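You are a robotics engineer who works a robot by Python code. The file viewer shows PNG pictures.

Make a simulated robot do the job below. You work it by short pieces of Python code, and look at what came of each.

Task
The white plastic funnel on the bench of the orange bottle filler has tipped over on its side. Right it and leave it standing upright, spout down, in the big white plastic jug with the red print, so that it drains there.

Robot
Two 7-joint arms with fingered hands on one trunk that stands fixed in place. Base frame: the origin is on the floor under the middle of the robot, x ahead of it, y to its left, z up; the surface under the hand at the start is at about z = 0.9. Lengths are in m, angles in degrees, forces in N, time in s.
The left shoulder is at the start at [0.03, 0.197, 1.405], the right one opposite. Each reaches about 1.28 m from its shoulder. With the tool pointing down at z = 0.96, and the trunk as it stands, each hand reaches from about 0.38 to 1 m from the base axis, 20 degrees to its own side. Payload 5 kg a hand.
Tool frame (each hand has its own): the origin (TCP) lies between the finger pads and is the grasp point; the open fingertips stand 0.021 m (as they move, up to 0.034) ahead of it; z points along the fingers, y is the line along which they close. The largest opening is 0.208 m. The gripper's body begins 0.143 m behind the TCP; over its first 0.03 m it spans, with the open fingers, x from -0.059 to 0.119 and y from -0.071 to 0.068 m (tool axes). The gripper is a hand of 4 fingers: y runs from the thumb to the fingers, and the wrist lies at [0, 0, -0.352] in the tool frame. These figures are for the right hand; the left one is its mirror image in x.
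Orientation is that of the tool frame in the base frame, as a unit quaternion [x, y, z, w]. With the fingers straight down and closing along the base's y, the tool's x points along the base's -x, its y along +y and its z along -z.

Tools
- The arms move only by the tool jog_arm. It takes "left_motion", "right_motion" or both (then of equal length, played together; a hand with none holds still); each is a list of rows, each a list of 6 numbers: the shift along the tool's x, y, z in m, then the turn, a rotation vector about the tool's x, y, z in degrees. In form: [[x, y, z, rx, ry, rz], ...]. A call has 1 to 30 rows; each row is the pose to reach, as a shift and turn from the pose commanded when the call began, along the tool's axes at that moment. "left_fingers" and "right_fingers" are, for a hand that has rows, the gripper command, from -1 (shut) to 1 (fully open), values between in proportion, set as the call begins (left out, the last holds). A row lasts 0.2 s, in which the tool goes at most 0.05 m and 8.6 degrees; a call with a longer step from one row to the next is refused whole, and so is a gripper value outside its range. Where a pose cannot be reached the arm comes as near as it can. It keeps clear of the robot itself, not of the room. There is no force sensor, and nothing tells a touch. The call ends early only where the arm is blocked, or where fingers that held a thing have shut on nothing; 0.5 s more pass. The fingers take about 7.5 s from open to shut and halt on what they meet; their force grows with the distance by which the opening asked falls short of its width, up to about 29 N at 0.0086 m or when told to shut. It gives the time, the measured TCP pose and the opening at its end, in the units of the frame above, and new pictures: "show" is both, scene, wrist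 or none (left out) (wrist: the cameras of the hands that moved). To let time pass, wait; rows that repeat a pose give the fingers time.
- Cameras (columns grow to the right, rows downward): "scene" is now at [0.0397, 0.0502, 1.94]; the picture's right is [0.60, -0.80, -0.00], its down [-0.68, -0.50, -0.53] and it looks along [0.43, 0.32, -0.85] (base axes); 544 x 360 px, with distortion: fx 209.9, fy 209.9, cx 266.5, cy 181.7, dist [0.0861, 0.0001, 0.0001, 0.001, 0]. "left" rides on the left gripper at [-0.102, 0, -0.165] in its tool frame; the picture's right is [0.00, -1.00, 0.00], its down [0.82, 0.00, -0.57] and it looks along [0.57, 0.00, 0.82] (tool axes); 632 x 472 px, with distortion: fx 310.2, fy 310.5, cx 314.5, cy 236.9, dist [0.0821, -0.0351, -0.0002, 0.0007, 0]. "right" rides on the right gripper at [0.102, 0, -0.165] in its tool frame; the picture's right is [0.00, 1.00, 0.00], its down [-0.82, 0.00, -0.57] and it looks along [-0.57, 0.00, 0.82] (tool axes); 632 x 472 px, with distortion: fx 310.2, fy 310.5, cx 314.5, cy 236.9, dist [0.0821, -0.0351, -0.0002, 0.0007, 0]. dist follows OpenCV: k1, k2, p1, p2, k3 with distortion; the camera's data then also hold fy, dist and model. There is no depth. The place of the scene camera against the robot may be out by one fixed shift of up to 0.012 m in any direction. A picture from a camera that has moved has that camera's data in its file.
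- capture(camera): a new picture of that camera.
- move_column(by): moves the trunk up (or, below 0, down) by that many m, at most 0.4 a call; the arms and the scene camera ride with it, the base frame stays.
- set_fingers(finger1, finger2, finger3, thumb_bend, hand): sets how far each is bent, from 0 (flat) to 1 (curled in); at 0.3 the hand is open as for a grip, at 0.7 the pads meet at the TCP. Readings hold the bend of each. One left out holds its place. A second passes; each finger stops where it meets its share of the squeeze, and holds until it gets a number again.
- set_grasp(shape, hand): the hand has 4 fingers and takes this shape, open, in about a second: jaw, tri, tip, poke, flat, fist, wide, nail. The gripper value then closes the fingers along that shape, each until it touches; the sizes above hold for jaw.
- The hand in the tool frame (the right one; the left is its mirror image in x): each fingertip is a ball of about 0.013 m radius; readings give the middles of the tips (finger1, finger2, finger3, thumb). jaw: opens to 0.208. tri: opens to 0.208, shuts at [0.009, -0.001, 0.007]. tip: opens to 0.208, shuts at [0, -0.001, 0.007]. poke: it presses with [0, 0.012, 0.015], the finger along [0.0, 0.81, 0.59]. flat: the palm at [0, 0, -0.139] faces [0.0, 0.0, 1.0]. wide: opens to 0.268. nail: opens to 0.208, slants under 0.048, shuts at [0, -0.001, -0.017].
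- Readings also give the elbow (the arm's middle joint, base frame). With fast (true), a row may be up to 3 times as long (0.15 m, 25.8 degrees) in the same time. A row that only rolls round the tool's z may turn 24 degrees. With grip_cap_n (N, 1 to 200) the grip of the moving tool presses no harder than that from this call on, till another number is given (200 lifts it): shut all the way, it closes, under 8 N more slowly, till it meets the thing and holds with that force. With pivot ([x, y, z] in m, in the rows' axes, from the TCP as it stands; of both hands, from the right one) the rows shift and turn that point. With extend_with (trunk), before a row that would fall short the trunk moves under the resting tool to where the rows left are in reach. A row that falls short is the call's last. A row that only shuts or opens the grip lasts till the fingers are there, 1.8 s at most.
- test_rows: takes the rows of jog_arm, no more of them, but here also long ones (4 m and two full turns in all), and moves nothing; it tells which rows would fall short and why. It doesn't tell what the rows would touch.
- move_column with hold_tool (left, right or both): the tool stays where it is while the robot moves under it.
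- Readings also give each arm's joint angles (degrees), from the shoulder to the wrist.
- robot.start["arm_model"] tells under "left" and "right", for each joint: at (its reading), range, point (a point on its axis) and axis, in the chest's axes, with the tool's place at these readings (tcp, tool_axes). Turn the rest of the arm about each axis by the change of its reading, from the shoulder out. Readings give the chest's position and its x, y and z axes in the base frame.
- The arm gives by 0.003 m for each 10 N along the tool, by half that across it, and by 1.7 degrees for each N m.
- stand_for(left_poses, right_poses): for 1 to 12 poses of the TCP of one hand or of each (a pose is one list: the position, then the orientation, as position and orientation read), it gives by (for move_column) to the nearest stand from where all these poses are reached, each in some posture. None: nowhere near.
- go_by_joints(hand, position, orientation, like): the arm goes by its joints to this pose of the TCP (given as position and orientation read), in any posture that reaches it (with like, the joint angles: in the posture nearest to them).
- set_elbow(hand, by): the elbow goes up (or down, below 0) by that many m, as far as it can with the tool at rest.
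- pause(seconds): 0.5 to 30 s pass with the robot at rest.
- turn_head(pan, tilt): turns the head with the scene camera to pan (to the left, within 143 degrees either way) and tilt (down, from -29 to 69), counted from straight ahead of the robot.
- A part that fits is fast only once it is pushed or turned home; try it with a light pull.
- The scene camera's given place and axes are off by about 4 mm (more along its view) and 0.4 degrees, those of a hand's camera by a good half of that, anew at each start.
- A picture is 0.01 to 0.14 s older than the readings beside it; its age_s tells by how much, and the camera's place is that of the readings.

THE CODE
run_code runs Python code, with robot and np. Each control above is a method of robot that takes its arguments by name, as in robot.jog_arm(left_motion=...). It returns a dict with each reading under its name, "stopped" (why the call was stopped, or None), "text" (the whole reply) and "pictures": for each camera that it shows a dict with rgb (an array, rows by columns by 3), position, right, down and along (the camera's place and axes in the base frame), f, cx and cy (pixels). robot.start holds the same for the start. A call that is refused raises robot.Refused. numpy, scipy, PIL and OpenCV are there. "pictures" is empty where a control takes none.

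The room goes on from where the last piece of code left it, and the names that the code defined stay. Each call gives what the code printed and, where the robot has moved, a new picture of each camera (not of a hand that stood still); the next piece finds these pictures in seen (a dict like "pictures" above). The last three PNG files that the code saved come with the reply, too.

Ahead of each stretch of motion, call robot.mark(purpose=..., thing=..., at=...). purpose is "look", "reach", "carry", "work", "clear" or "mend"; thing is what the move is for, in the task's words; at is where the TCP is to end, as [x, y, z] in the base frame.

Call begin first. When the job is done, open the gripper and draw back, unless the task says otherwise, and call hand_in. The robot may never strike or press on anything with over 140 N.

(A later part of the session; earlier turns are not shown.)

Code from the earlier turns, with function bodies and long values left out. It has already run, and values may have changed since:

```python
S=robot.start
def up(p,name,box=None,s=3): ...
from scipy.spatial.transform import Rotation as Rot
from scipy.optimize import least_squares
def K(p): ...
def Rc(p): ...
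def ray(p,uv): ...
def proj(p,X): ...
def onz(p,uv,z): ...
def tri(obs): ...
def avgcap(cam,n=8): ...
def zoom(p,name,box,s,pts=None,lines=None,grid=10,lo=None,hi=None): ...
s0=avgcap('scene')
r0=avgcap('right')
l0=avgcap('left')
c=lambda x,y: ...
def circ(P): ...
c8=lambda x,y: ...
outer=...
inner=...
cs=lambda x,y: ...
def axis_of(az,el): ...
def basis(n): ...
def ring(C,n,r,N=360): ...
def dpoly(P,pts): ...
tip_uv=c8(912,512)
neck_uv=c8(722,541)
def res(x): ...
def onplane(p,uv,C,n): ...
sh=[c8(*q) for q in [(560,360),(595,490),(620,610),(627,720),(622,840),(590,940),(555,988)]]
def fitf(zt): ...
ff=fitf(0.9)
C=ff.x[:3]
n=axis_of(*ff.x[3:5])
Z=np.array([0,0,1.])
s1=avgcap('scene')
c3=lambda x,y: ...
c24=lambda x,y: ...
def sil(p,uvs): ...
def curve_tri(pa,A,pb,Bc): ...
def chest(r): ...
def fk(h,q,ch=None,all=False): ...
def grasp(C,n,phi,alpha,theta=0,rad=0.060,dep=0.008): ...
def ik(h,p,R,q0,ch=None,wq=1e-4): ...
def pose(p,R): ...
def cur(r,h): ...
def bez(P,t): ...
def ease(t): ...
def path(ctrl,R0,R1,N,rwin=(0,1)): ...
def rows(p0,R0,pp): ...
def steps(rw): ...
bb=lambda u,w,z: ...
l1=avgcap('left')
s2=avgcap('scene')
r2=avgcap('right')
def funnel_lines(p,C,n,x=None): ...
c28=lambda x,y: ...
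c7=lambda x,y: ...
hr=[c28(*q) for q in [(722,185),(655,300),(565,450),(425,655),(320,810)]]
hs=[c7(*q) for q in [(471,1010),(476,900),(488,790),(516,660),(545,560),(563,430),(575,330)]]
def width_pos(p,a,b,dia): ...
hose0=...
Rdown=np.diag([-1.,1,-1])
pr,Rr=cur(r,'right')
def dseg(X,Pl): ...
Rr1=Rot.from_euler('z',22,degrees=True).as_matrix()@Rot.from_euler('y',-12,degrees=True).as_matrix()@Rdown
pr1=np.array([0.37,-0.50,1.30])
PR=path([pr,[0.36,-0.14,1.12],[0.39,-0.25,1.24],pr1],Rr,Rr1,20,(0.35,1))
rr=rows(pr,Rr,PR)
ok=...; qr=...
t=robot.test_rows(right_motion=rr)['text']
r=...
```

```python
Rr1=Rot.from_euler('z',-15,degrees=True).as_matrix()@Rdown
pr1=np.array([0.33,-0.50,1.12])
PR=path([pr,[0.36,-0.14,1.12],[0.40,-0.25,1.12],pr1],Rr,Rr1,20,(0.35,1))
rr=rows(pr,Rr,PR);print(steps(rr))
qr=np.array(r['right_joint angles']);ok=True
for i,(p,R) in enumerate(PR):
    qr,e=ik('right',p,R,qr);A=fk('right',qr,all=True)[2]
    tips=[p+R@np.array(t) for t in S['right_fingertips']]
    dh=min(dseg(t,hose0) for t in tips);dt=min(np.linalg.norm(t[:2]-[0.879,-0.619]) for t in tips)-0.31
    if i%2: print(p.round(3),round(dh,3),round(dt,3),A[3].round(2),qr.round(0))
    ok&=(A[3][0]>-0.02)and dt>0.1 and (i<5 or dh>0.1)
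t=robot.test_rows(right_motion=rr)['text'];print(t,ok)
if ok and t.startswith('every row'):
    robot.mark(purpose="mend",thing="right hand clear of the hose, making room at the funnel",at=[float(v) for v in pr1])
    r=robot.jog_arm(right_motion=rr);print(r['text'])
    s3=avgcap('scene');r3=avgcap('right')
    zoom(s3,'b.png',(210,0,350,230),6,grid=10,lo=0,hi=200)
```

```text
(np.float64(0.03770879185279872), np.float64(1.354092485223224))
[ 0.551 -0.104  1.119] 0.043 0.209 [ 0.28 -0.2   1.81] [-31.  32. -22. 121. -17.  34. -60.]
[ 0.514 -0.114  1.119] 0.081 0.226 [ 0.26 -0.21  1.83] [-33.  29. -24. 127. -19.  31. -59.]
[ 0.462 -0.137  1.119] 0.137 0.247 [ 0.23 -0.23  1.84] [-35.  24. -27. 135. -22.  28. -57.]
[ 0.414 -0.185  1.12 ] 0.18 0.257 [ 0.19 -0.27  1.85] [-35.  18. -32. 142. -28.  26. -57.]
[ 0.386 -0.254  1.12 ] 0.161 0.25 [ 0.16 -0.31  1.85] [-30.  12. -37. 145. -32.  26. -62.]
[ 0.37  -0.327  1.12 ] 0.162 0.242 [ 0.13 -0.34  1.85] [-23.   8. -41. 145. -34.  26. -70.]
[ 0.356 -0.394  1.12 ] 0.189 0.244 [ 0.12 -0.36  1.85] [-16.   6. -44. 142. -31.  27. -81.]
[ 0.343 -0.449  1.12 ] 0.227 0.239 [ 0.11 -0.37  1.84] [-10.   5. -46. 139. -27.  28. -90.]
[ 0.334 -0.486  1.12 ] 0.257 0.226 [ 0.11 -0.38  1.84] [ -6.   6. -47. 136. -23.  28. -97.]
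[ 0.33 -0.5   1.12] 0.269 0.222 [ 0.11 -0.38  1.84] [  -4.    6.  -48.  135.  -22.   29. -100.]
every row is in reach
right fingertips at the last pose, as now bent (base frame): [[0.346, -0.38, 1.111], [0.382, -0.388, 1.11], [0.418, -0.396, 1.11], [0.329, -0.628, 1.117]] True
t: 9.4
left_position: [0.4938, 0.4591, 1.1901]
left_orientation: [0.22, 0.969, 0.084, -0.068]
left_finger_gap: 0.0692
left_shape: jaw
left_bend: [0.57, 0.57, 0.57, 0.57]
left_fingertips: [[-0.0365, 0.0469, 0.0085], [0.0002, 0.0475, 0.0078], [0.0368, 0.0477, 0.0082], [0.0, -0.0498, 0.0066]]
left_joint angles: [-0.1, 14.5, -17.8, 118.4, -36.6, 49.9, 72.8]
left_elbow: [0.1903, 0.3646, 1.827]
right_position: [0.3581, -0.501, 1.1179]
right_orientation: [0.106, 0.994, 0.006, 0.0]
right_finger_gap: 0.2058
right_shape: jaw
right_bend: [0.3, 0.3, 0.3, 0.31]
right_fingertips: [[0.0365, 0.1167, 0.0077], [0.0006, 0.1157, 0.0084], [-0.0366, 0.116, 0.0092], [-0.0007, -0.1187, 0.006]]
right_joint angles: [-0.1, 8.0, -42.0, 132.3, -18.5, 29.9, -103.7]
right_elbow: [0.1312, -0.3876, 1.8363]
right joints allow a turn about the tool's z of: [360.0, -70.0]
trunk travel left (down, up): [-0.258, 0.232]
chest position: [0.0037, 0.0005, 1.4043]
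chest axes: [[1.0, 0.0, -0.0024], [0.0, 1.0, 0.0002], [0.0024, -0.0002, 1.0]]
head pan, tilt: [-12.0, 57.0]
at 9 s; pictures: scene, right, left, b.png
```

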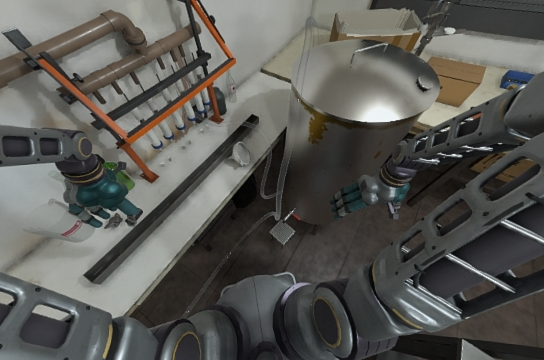

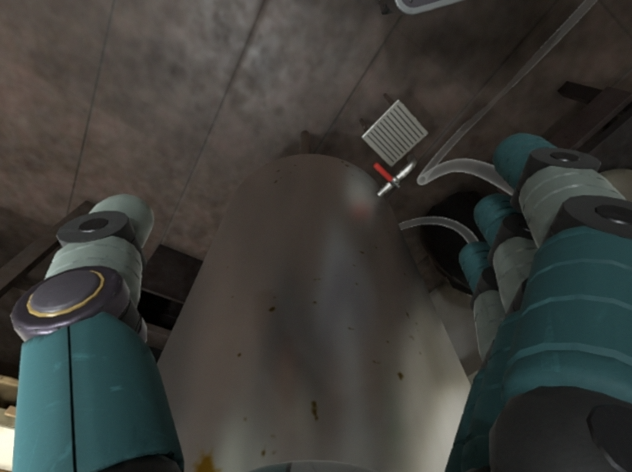

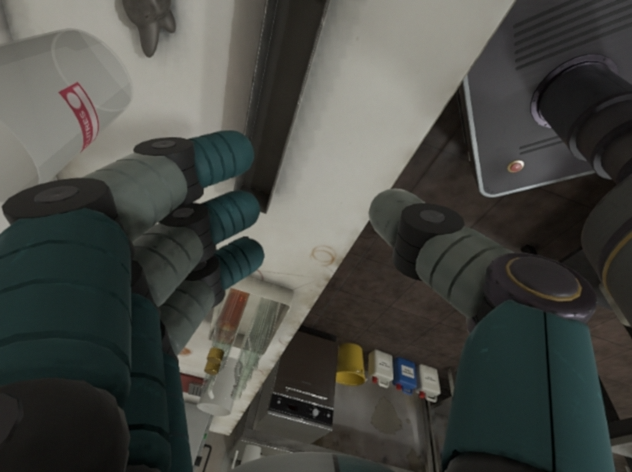

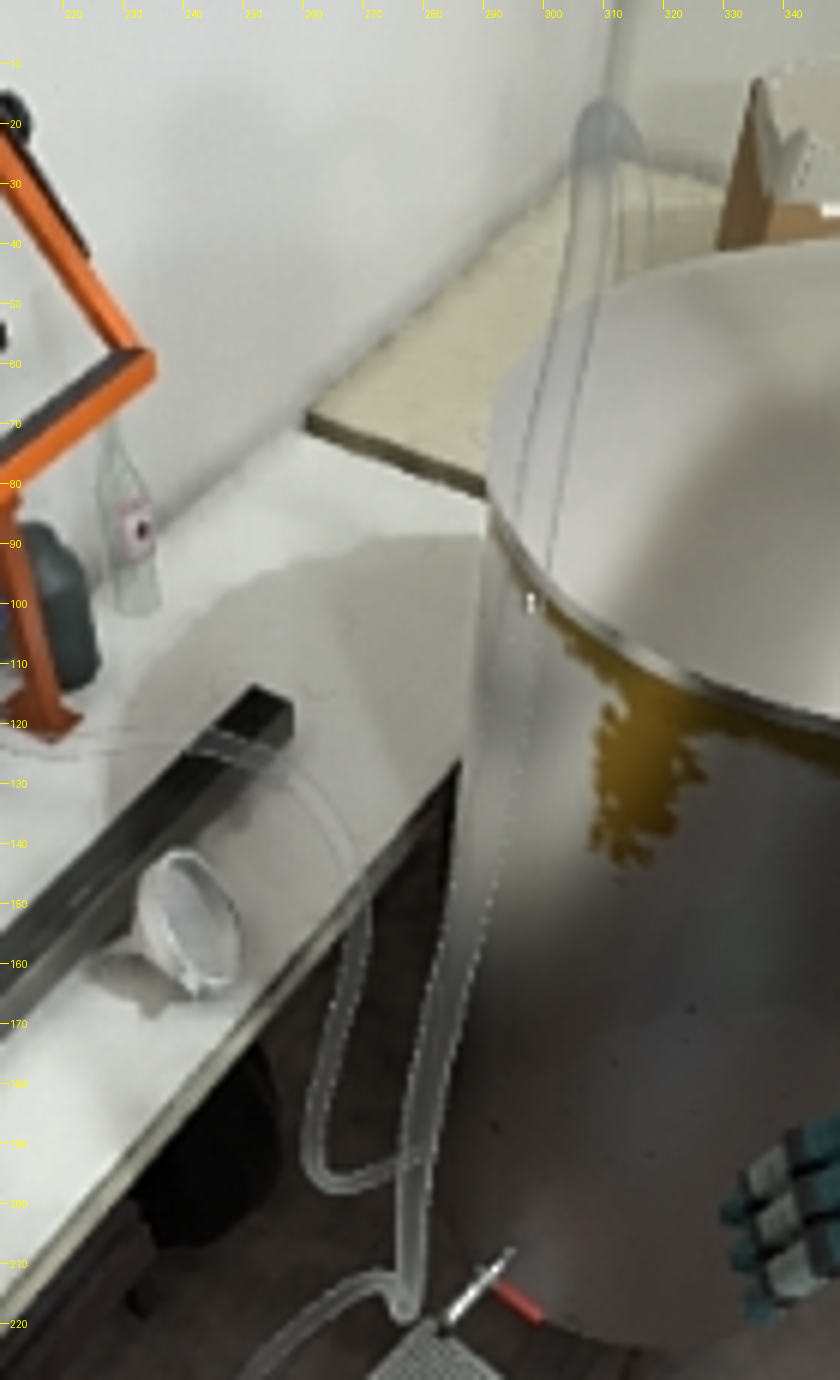

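```python
c6=lambda x,y:(210+x/6-.5,y/6-.5)
hs3=[c6(*q) for q in [(410,1280),(416,1150),(438,1030),(470,900),(497,780),(516,650),(534,530),(556,400),(585,280),(594,170),(602,115)]]
HD=ray(s3,hs3);HO=s3['position']
def hose_sheet(X):
    # least distance to the fan of sight lines through the hose's middle (a lower bound on the true distance)
    D=np.array([np.interp(np.linspace(0,len(HD)-1,300),np.arange(len(HD)),HD[:,i]) for i in range(3)]).T;D/=np.linalg.norm(D,axis=1)[:,None]
    v=X-HO;return np.linalg.norm(v-(D@v)[:,None]*D,axis=1).min()
c9=lambda x,y:(325+x/9-.5,285+y/9-.5)
outer2=[c9(*q) for q in [(205,174),(140,198),(300,210),(490,430),(545,560),(577,690),(583,790),(570,900),(520,978),(455,1000),(380,978),(300,922),(210,815),(140,680),(90,510)]]
inner2=[c9(*q) for q in [(210,208),(290,238),(380,322),(470,455),(530,600),(555,740),(540,860),(490,940),(440,955),(370,935)]]
tab0=[c8(347,106),c8(417,188)];tab2=[c9(418,190),c9(494,292)]
for a_,b_ in zip(tab0,tab2): print('tab',tri([(r0,a_),(r2,b_)]),onplane(r0,a_,C,n))
def res(x):
    C=x[:3];n=axis_of(x[3],x[4])
    return np.r_[dpoly(proj(r0,ring(C,n,x[5])),outer),dpoly(proj(r0,ring(C,n,x[6])),inner),proj(r0,C-n*x[7])-tip_uv,proj(r0,C-n*x[8])-neck_uv,dpoly(proj(r0,ring(C-n*x[9],n,x[10])),sh),
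       dpoly(proj(r2,ring(C,n,x[5])),outer2),dpoly(proj(r2,ring(C,n,x[6])),inner2)]
f2=least_squares(res,ff.x);print(ff.x);print(f2.x,f2.fun.std(), ring(f2.x[:3]-axis_of(*f2.x[3:5])*f2.x[9],axis_of(*f2.x[3:5]),f2.x[10])[:,2].min())
print('ring stain',tri([(l0,(311.5,327.5)),(l1,c24(776,615))]),'tray',tri([(l0,(299,280)),(l1,c24(638,518))]))
print('label',tri([(l0,c(857,418)),(l1,(463/6-.5,20+413/6-.5))]),tri([(l0,c(827,452)),(l1,(347/6-.5,20+477/6-.5))]))
def grasp(C,n,phi,alpha,theta=0,df=0.008):
    e1,e2=basis(n);ph=np.radians(phi)
    rh=np.cos(ph)*e2-np.sin(ph)*e1
    y=-rh;z=-n;x=np.cross(y,z)
    R=np.array([x,y,z]).T@Rot.from_euler('XY',[-alpha,theta],degrees=True).as_matrix()
    rf,rt=0.0374,0.0806;al=np.radians(alpha)
    dt=df+(rt-rf)*np.tan(al)-0.002/np.cos(al)
    mid=C+(rf+rt)/2*rh-(df+dt)/2*n
    return mid-0.007*R[:,2],R
for phi in (15,22,30,40):
  for al in (22,26,30):
    p,R=grasp(C,n,phi,al);w=p-0.352*R[:,2];q,e=ik('left',p,R,r['left_joint angles'])
    print(phi,al,p,w,'reach',round(np.linalg.norm(w-[0.03,0.197,1.405]),3),'hose',round(hose_sheet(w),3),q.round(0))
```

```text
tab (array([ 0.8245, -0.0373,  0.958 ]), [array([ 0.7, -0.5]), array([-0.5,  0.4])]) [ 0.8229 -0.0373  0.9622]
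tab (array([ 0.8291, -0.0264,  0.9749]), [array([-0.,  0.]), array([ 0., -0.])]) [ 0.8243 -0.0251  0.9829]
[ 0.9125 -0.0554  0.9702 -1.8219  0.5314  0.0722  0.0656  0.1276  0.084   0.025   0.0676]
[ 0.9163 -0.0565  0.9652 -1.822   0.5278  0.0732  0.0663  0.1277  0.0849  0.0245  0.07  ] 0.31655120056369157 0.8923965342106159
ring stain (array([0.1829, 0.6357, 0.8987]), [array([ 0.1, -0.4]), array([-0. ,  0.3])]) tray (array([0.3548, 0.6552, 0.9483]), [array([-0. ,  0.1]), array([ 0. , -0.1])])
label (array([0.6195, 0.7272, 0.9916]), [array([ 0.1, -0.5]), array([0.2, 0.4])]) (array([0.6196, 0.7253, 1.0243]), [array([ 0.1, -0.4]), array([0.1, 0.3])])
15 22 [ 0.9065 -0.0146  1.0169] [ 0.8196 -0.2162  1.292 ] reach 0.898 hose 0.093 [-26.  88.  -6.  38. -53.  75. -45.]
15 26 [ 0.9069 -0.0127  1.0162] [ 0.8192 -0.1938  1.305 ] reach 0.886 hose 0.114 [-24.  84.  -3.  44. -54.  71. -45.]
15 30 [ 0.9073 -0.0107  1.0155] [ 0.8193 -0.1705  1.3165] reach 0.875 hose 0.136 [-22.  81.  -1.  48. -54.  67. -44.]
22 22 [ 0.8993 -0.014   1.0148] [ 0.7969 -0.2143  1.2856] reach 0.878 hose 0.087 [-27.  84.  -6.  47. -57.  70. -33.]
22 26 [ 0.8996 -0.0121  1.0141] [ 0.7939 -0.1917  1.2978] reach 0.864 hose 0.107 [-25.  81.  -4.  53. -58.  66. -32.]
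22 30 [ 0.9    -0.0101  1.0134] [ 0.7913 -0.1682  1.3086] reach 0.85 hose 0.128 [-23.  77.  -2.  57. -58.  62. -32.]
30 22 [ 0.8913 -0.0139  1.0115] [ 0.7719 -0.2141  1.2754] reach 0.858 hose 0.078 [-28.  82.  -7.  54. -60.  66. -20.]
30 26 [ 0.8916 -0.012   1.0109] [ 0.7659 -0.1915  1.2864] reach 0.841 hose 0.097 [-27.  78.  -5.  60. -61.  62. -19.]
30 30 [ 0.8919 -0.01    1.0101] [ 0.7605 -0.1679  1.296 ] reach 0.824 hose 0.117 [-25.  75.  -4.  65. -63.  57. -18.]
40 22 [ 0.882  -0.0148  1.0062] [ 0.7427 -0.2167  1.2587] reach 0.837 hose 0.063 [-30.  81.  -9.  61. -63.  63.  -5.]
40 26 [ 0.8822 -0.0129  1.0055] [ 0.7333 -0.1944  1.2677] reach 0.816 hose 0.08 [-29.  77.  -8.  67. -66.  58.  -3.]
40 30 [ 0.8824 -0.0109  1.0047] [ 0.7245 -0.1712  1.2754] reach 0.797 hose 0.098 [-28.  74.  -8.  72. -68.  52.  -0.]
at 9 s; pictures: none, as the robot has not moved
```

```python
FX=(ff.x+f2.x)/2;FX[10]=0.0682
C=FX[:3].copy();n=axis_of(*FX[3:5])
prof=np.array([[0.0727,0],[0.066,0],[0.067,0.025],[0.012,0.084],[0.0055,0.128]])
def dfun(X,C,n):
    v=X-C;d=-v@n;rr_=np.linalg.norm(v+d*n);return np.abs(dpoly(prof,[(rr_,d)]))[0]
lever=np.array([bb(0.26,1.0,1.55),bb(0.252,0.77,1.35),bb(0.92,0.775,1.35),bb(0.92,1.0,1.55)])
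def check(PP,q,tips,every=2):
    for i,(p,R) in enumerate(PP):
        q,e=ik('left',p,R,q);A=fk('left',q,all=True)[2]
        T=[p+R@np.array(t) for t in tips]
        cam=p+R@[-0.11,0,-0.165];w=p-0.352*R[:,2];palm=p-0.18*R[:,2]
        if i%every==every-1: print(i,p.round(3),'fun %.3f'%(min(dfun(t,C,n) for t in T)-0.013),'hose w %.3f cam %.3f palm %.3f fore %.3f'%(hose_sheet(w),hose_sheet(cam),hose_sheet(palm),hose_sheet((A[3]+2*A[5])/3)),'lever %.3f'%min(dseg(X,lever) for X in (cam,w,palm)),q.round(0),round(e,4))
    return q
PHI,AL=24,24
pg,Rg=grasp(C,n,PHI,AL)
e1,e2=basis(n);rh=np.cos(np.radians(PHI))*e2-np.sin(np.radians(PHI))*e1
_,Rp=grasp(C,n,PHI,34);pp=pg+0.042*n+0.012*rh
pl,Rl=cur(r,'left')
PL=path([pl,bb(0.16,0.53,1.22),pp+0.17*rh+[-0.05,-0.02,0.0],pp],Rl,Rp,26,(0,0.95))
rl=rows(pl,Rl,PL);print(steps(rl))
q=check(PL,r['left_joint angles'],r['left_fingertips'])
P2=path([pp,pg+0.015*n,pg],Rp,Rg,8);print();check(P2,q,r['left_fingertips'],1)
print(robot.test_rows(left_motion=rl+rows(pl,Rl,P2[1::2]))['text'])
```

```text
(np.float64(0.03980434287365483), np.float64(9.083587958171098))
1 [0.494 0.448 1.192] fun 0.591 hose w 0.529 cam 0.539 palm 0.553 fore 0.485 lever 0.116 [ -1.  15. -17. 119. -37.  51.  73.] 0.0
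3 [0.497 0.416 1.196] fun 0.562 hose w 0.490 cam 0.493 palm 0.518 fore 0.457 lever 0.133 [ -4.  15. -15. 120. -40.  52.  72.] 0.0
5 [0.51  0.368 1.199] fun 0.511 hose w 0.436 cam 0.427 palm 0.468 fore 0.417 lever 0.178 [ -8.  18. -12. 120. -42.  55.  69.] 0.0
7 [0.537 0.312 1.199] fun 0.445 hose w 0.375 cam 0.353 palm 0.414 fore 0.371 lever 0.210 [-12.  22.  -8. 118. -45.  58.  64.] 0.0
9 [0.576 0.252 1.194] fun 0.370 hose w 0.312 cam 0.281 palm 0.361 fore 0.324 lever 0.234 [-16.  29.  -5. 114. -47.  61.  56.] 0.0
11 [0.625 0.192 1.184] fun 0.293 hose w 0.252 cam 0.222 palm 0.314 fore 0.278 lever 0.257 [-19.  36.  -1. 107. -51.  64.  45.] 0.0
13 [0.679 0.135 1.169] fun 0.221 hose w 0.202 cam 0.180 palm 0.275 fore 0.237 lever 0.274 [-20.  43.   2. 100. -54.  66.  32.] 0.0
15 [0.733 0.083 1.149] fun 0.157 hose w 0.164 cam 0.156 palm 0.244 fore 0.205 lever 0.285 [-21.  50.   4.  92. -58.  66.  17.] 0.0
17 [0.784 0.039 1.125] fun 0.099 hose w 0.138 cam 0.147 palm 0.222 fore 0.183 lever 0.292 [-21.  57.   6.  84. -62.  66.   3.] 0.0
19 [0.828 0.003 1.098] fun 0.055 hose w 0.124 cam 0.148 palm 0.207 fore 0.169 lever 0.298 [-21.  63.   7.  76. -65.  65. -10.] 0.0
21 [ 0.861 -0.022  1.071] fun 0.040 hose w 0.116 cam 0.152 palm 0.197 fore 0.161 lever 0.304 [-20.  68.   8.  70. -66.  64. -20.] 0.0
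23 [ 0.88  -0.037  1.05 ] fun 0.037 hose w 0.112 cam 0.154 palm 0.192 fore 0.156 lever 0.310 [-20.  72.   9.  65. -67.  64. -25.] 0.0
25 [ 0.887 -0.042  1.042] fun 0.026 hose w 0.110 cam 0.153 palm 0.190 fore 0.153 lever 0.313 [-20.  73.   9.  63. -67.  64. -26.] 0.0

0 [ 0.888 -0.041  1.041] fun 0.025 hose w 0.109 cam 0.153 palm 0.190 fore 0.152 lever 0.314 [-20.  74.   9.  62. -67.  64. -26.] 0.0
1 [ 0.889 -0.038  1.037] fun 0.025 hose w 0.107 cam 0.153 palm 0.190 fore 0.149 lever 0.316 [-20.  75.   8.  61. -67.  65. -26.] 0.0
2 [ 0.891 -0.034  1.031] fun 0.024 hose w 0.104 cam 0.154 palm 0.190 fore 0.144 lever 0.318 [-21.  76.   7.  59. -67.  66. -26.] 0.0
3 [ 0.894 -0.029  1.025] fun 0.023 hose w 0.100 cam 0.155 palm 0.191 fore 0.140 lever 0.321 [-21.  78.   7.  57. -68.  68. -27.] 0.0
4 [ 0.896 -0.024  1.02 ] fun 0.018 hose w 0.097 cam 0.156 palm 0.192 fore 0.135 lever 0.324 [-21.  79.   6.  55. -68.  69. -27.] 0.0
5 [ 0.898 -0.019  1.015] fun 0.015 hose w 0.095 cam 0.157 palm 0.193 fore 0.132 lever 0.326 [-22.  81.   5.  53. -68.  70. -27.] 0.0
6 [ 0.899 -0.015  1.012] fun 0.013 hose w 0.094 cam 0.159 palm 0.194 fore 0.130 lever 0.327 [-22.  82.   5.  52. -68.  71. -27.] 0.0
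7 [ 0.899 -0.014  1.011] fun 0.013 hose w 0.094 cam 0.159 palm 0.195 fore 0.129 lever 0.328 [-22.  82.   5.  51. -68.  71. -28.] 0.0
every row is in reach
left fingertips at the last pose, as now bent (base frame): [[0.875, -0.047, 0.968], [0.909, -0.048, 0.981], [0.944, -0.05, 0.994], [0.892, 0.032, 1.033]]
at 9 s; pictures: scene
```

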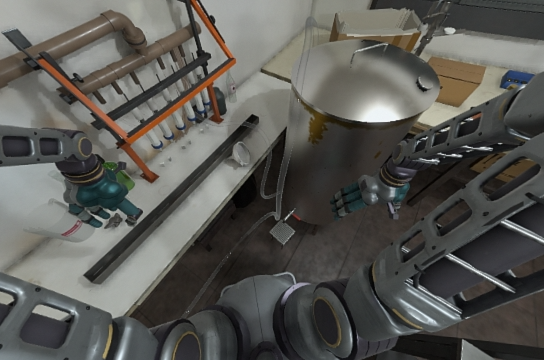

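```python
PL=path([pl,bb(0.16,0.53,1.22),pp+0.17*rh+[-0.05,-0.02,0.0],pp],Rl,Rp,28,(0,0.97))
rl=rows(pl,Rl,PL);print(steps(rl))
robot.mark(purpose="reach",thing="white plastic funnel",at=[float(v) for v in pg])
r=robot.jog_arm(left_motion=rl);print(r['text'])
pl,Rl=cur(r,'left');print('err',pl-pp,Rot.from_matrix(Rp.T@Rl).as_rotvec(degrees=True),hose_sheet(pl-0.352*Rl[:,2]))
l4=avgcap('left');s4=avgcap('scene')
zoom(l4,'a.png',(0,0,632,472),2.4,grid=50,lines=funnel_lines(l4,C,n,FX))
zoom(s4,'b.png',(190,50,330,200),7,grid=10,lo=0,hi=200,lines=[hs3])
```

```text
(np.float64(0.03697166605888874), np.float64(8.262561382547451))
t: 16.2
left_position: [0.8856, -0.0406, 1.0422]
left_orientation: [0.964, 0.023, 0.18, -0.195]
left_finger_gap: 0.0694
left_shape: jaw
left_bend: [0.57, 0.57, 0.57, 0.57]
left_fingertips: [[-0.0365, 0.0469, 0.0085], [0.0002, 0.0475, 0.0078], [0.0368, 0.0477, 0.0082], [0.0, -0.0498, 0.0066]]
left_joint angles: [-19.4, 72.0, 9.2, 64.8, -68.1, 63.3, -24.7]
left_elbow: [0.4685, 0.0839, 1.563]
right_position: [0.358, -0.5019, 1.1188]
right_orientation: [0.107, 0.994, 0.006, -0.001]
right_finger_gap: 0.2058
right_shape: jaw
right_bend: [0.3, 0.3, 0.3, 0.31]
right_fingertips: [[0.0365, 0.1167, 0.0077], [0.0006, 0.1157, 0.0084], [-0.0366, 0.116, 0.0092], [-0.0007, -0.1187, 0.006]]
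right_joint angles: [-0.3, 7.8, -42.1, 132.6, -18.9, 29.9, -103.3]
right_elbow: [0.1251, -0.3858, 1.8392]
left joints allow a turn about the tool's z of: [140.0, -250.0]
trunk travel left (down, up): [-0.258, 0.232]
chest position: [0.0046, -0.0016, 1.4059]
chest axes: [[1.0, 0.0, -0.0036], [0.0, 1.0, 0.0021], [0.0036, -0.0021, 1.0]]
head pan, tilt: [-12.0, 57.0]
err [-0.0014  0.0015  0.0002] [-0.1427  0.2284 -0.2283] 0.11165336255873552
at 16 s; pictures: scene, left, a.png, b.png
```

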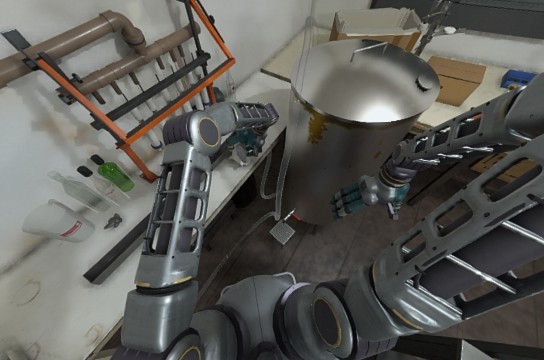

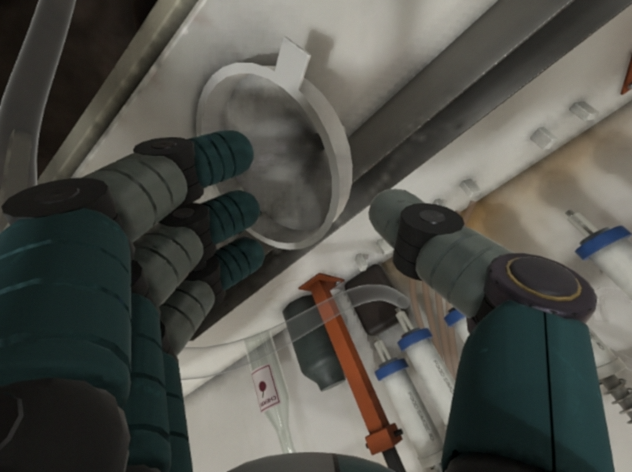

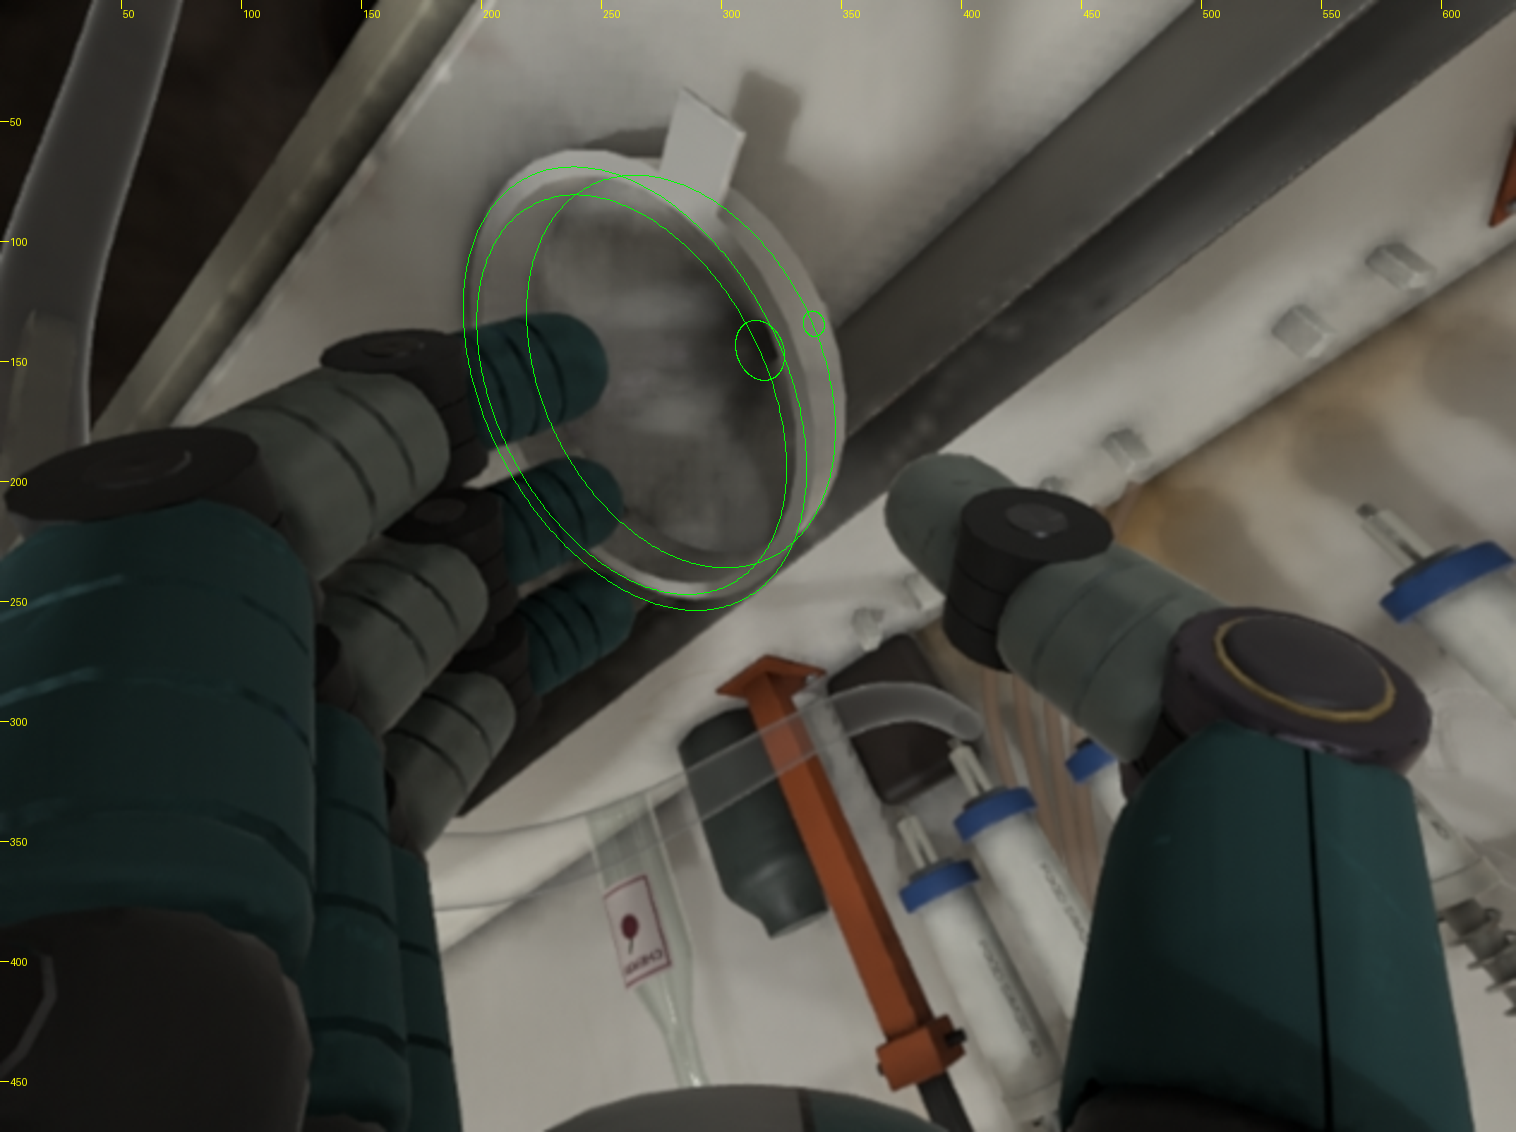

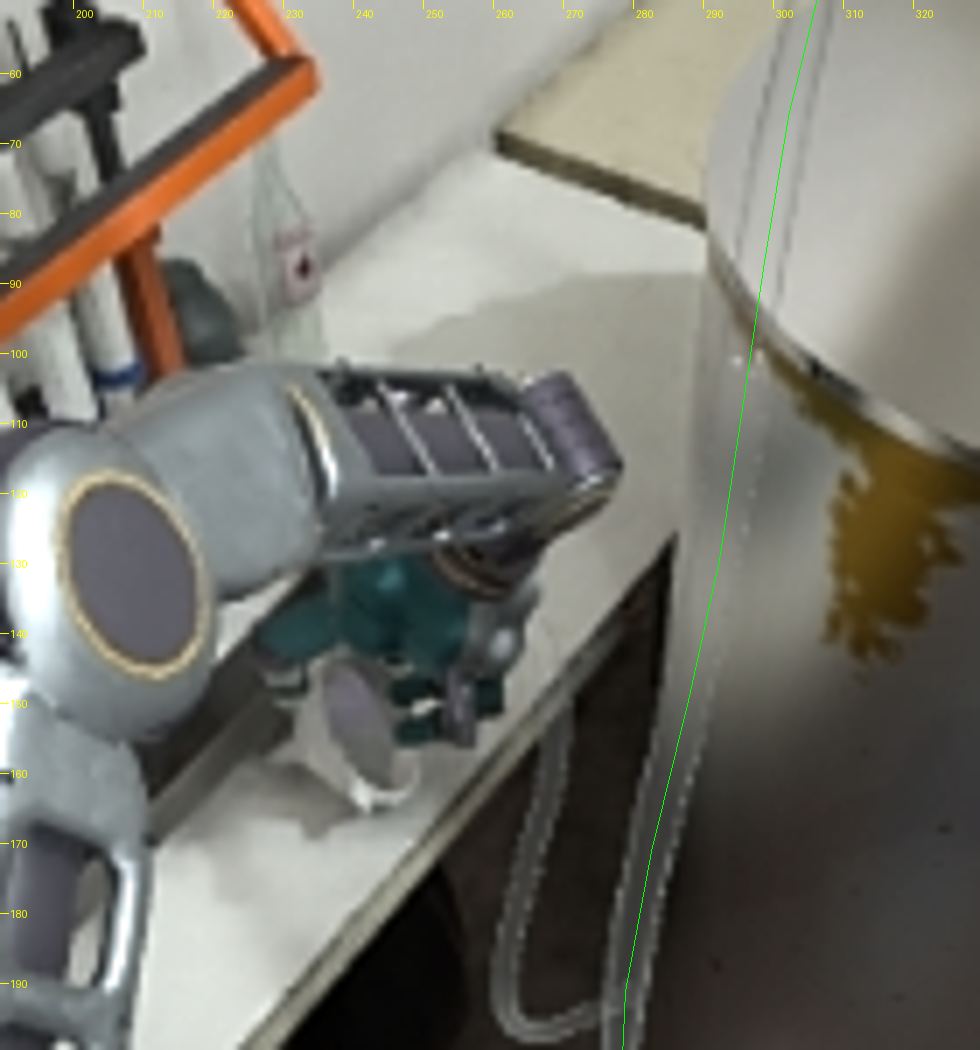

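```python
def tipcirc(p,st,h):
    P,R=cur(st,h);out=[]
    for t in st[h+'_fingertips']:
        X=P+R@np.array(t);d=X-p['position'];d/=np.linalg.norm(d);out.append(proj(p,ring(X,d,0.013,60)))
    return out
zoom(l4,'a.png',(180,25,430,300),5,grid=20,lo=0,hi=170,lines=tipcirc(l4,r,'left'))
zoom(r0,'b.png',(60,110,580,310),3,grid=20,lo=0,hi=170,lines=tipcirc(r0,S,'right'))
J=np.array([0.623,0.786,1.10])
zoom(s4,'c.png',(0,150,140,260),9,lo=70,hi=190,lines=[proj(s4,ring(J,Z,0.065)),proj(s4,ring(J-[0,0,0.2],Z,0.053))])
print(Rl.T@(l4['position']-pl),Rl.T@Rc(l4))
```

```text
[-0.1006 -0.     -0.1638] [[-0.0035  0.8209  0.5711]
 [-1.     -0.0016 -0.0039]
 [-0.0023 -0.5711  0.8209]]
at 16 s; pictures: a.png, b.png, c.png
```

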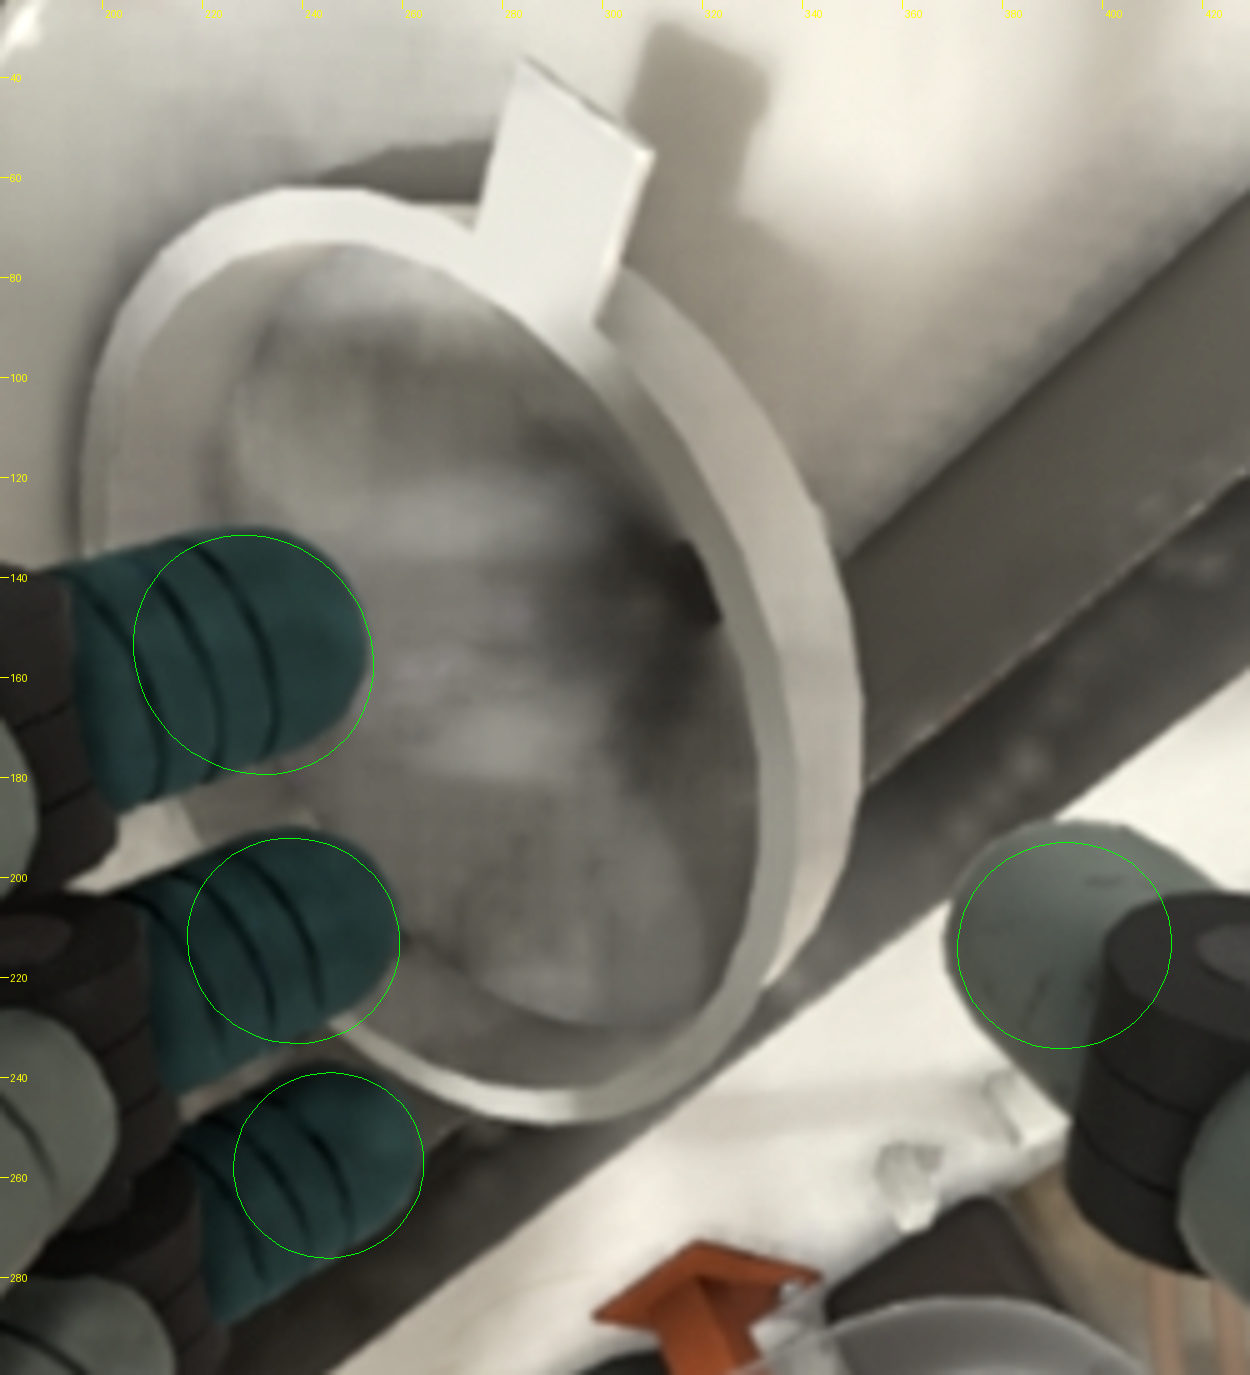

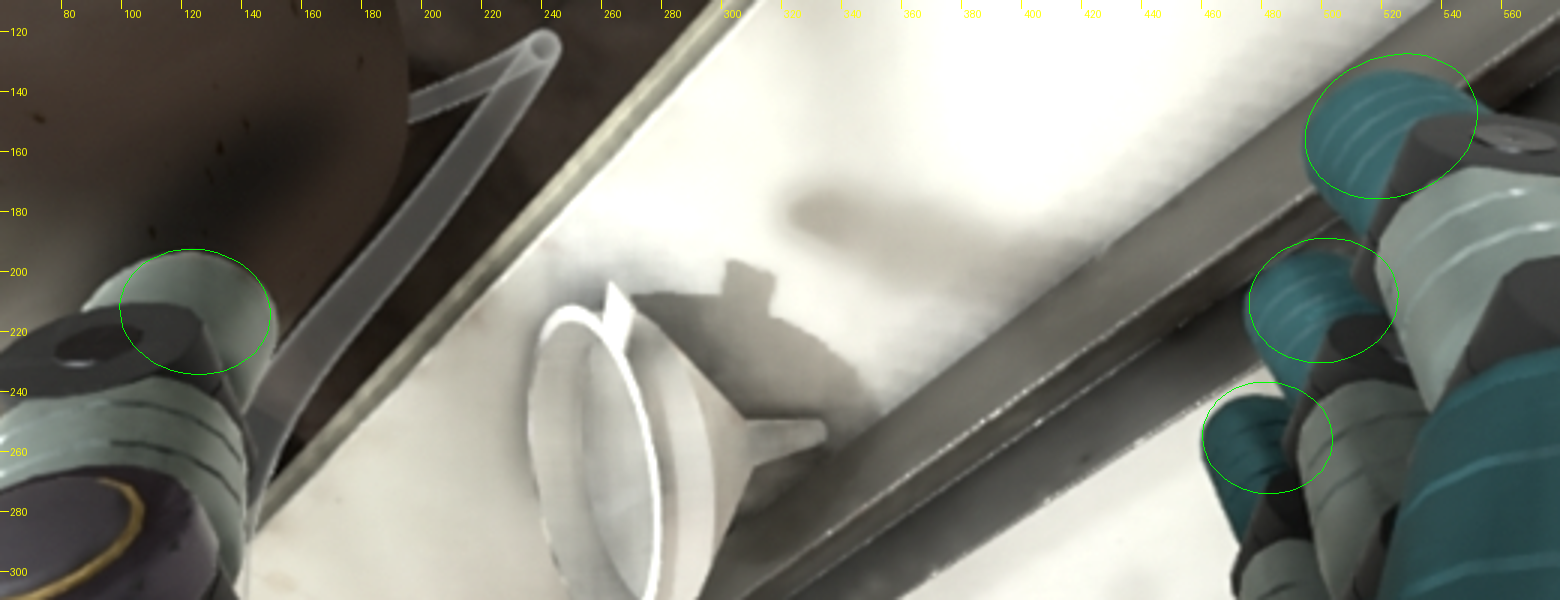

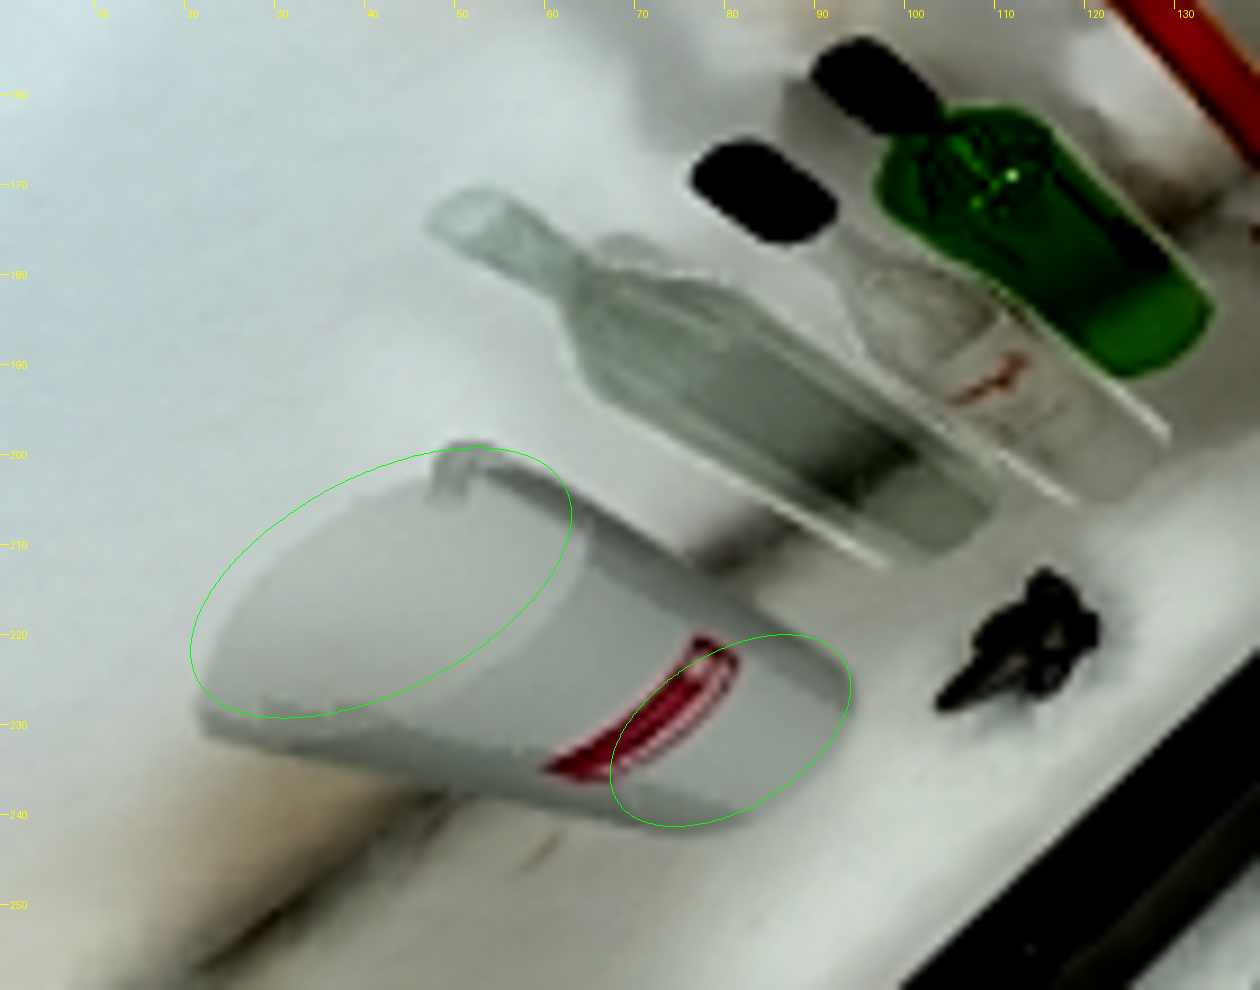

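```python
def corr(p,h):
    q=dict(p);q['position']=p['position']+(0.0015*p['down']+0.0003*p['right'] if h=='l' else -0.0023*p['down']);return q
c5=lambda x,y:(180+x/5-.5,25+y/5-.5)
outer4=[c5(*q) for q in [(82,500),(90,395),(118,310),(160,250),(215,208),(285,187),(360,188),(420,205),(605,338),(690,445),(750,560),(785,680),(797,800),(790,900),(765,985),(715,1062),(640,1112),(560,1125),(480,1117),(400,1083)]]
inner4=[c5(*q) for q in [(145,345),(200,283),(270,248),(345,242),(430,265),(510,312),(600,400),(680,520),(735,645),(760,770),(758,880),(730,975),(670,1052),(590,1088),(520,1090),(440,1072),(370,1035)]]
sh4=[c5(*q) for q in [(640,275),(710,345),(775,435),(850,605),(864,720),(858,830),(825,915),(790,965)]]
R0c,R2c,L4c=corr(r0,'r'),corr(r2,'r'),corr(l4,'l')
def res(x):
    C=x[:3];n=axis_of(x[3],x[4])
    return np.r_[dpoly(proj(R0c,ring(C,n,x[5])),outer),dpoly(proj(R0c,ring(C,n,x[6])),inner),proj(R0c,C-n*x[7])-tip_uv,proj(R0c,C-n*x[8])-neck_uv,dpoly(proj(R0c,ring(C-n*x[9],n,x[10])),sh),
       .5*dpoly(proj(R2c,ring(C,n,x[5])),outer2),.5*dpoly(proj(R2c,ring(C,n,x[6])),inner2),
       dpoly(proj(L4c,ring(C,n,x[5])),outer4),dpoly(proj(L4c,ring(C,n,x[6])),inner4),dpoly(proj(L4c,ring(C-n*x[9],n,x[10])),sh4)]
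f3=least_squares(res,FX);print(FX);print(f3.x,f3.fun.std(),ring(f3.x[:3]-axis_of(*f3.x[3:5])*f3.x[9],axis_of(*f3.x[3:5]),f3.x[10])[:,2].min())
FX=f3.x.copy()
def fitpose(p,o,i,s,C0,n0):
    a,b=basis(n0)
    def un(x):
        nn=n0+x[3]*a+x[4]*b;return x[:3],nn/np.linalg.norm(nn)
    def res(x):
        C,n=un(x);out=[dpoly(proj(p,ring(C,n,FX[5])),o),dpoly(proj(p,ring(C,n,FX[6])),i)]
        if s: out.append(dpoly(proj(p,ring(C-n*FX[9],n,FX[10])),s))
        return np.concatenate(out)
    f=least_squares(res,np.r_[C0,0,0]);return (*un(f.x),f.fun.std())
print(fitpose(L4c,outer4,inner4,sh4,FX[:3],axis_of(*FX[3:5])),axis_of(*FX[3:5]))
for a_,b_ in zip(tab0,[c5(518,60),c5(648,157)]): print('tab',tri([(R0c,a_),(L4c,b_)]))
```

```text
[ 0.9144 -0.056   0.9677 -1.8219  0.5296  0.0727  0.0659  0.1276  0.0844  0.0247  0.0682]
[ 0.9073 -0.0544  0.972  -1.8247  0.5245  0.0711  0.0648  0.1242  0.0826  0.0244  0.0673] 0.4999827327484344 0.9015166465038671
(array([ 0.9075, -0.0542,  0.9718]), array([-0.2206, -0.8373,  0.5003]), np.float64(0.37937415494577426)) [-0.2174 -0.8379  0.5007]
tab (array([ 0.819 , -0.0364,  0.9653]), [array([0. , 0.3]), array([-0.1, -0.7])])
tab (array([ 0.8237, -0.0255,  0.979 ]), [array([-0. , -0.2]), array([0.1, 0.5])])
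at 16 s; pictures: none, as the robot has not moved
```

```python
C=np.array([0.9075,-0.0543,0.9718]);n=np.array([-0.219,-0.8376,0.5005]);n/=np.linalg.norm(n)
prof=np.array([[0.0711,0],[0.0648,0],[0.066,0.0244],[0.012,0.0826],[0.0055,0.1242]])
pg,Rg=grasp(C,n,PHI,23,df=0.009)
pl,Rl=cur(r,'left')
P2=path([pl,pg+0.015*n,pg],Rl,Rg,8);check(P2,r['left_joint angles'],r['left_fingertips'],2)
rl=rows(pl,Rl,P2);t=robot.test_rows(left_motion=rl)['text'];assert t.startswith('every row') and hose_sheet(pg-0.352*Rg[:,2])>0.084
robot.mark(purpose="reach",thing="white plastic funnel",at=[float(v) for v in pg])
r=robot.jog_arm(left_motion=rl);print(r['stopped'],r['left_joint angles'])
pl,Rl=cur(r,'left');print('err',pl-pg,Rot.from_matrix(Rg.T@Rl).as_rotvec(degrees=True),hose_sheet(pl-0.352*Rl[:,2]))
l5=corr(avgcap('left'),'l');s5=avgcap('scene')
zoom(l5,'a.png',(130,25,450,345),4,grid=20,lo=0,hi=170,lines=funnel_lines(l5,C,n,FX))
zoom(s5,'b.png',(190,50,330,200),6,grid=10,lo=0,hi=200)
```

```text
1 [ 0.887 -0.037  1.037] fun 0.023 hose w 0.107 cam 0.153 palm 0.190 fore 0.150 lever 0.316 [-20.  74.   9.  62. -68.  65. -25.] 0.0
3 [ 0.889 -0.027  1.028] fun 0.020 hose w 0.098 cam 0.153 palm 0.189 fore 0.139 lever 0.323 [-21.  77.   7.  59. -69.  68. -25.] 0.0
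5 [ 0.891 -0.017  1.019] fun 0.013 hose w 0.090 cam 0.155 palm 0.190 fore 0.128 lever 0.329 [-22.  80.   6.  54. -69.  71. -26.] 0.0
7 [ 0.893 -0.012  1.015] fun 0.012 hose w 0.088 cam 0.156 palm 0.191 fore 0.124 lever 0.331 [-22.  82.   5.  53. -69.  72. -26.] 0.0
None [-22.4, 81.1, 4.6, 53.7, -68.9, 72.1, -26.2]
err [ 0.0007 -0.002  -0.0003] [ 0.5141 -0.0846  0.5109] 0.0839131063279855
at 18 s; pictures: scene, left, a.png, b.png
```

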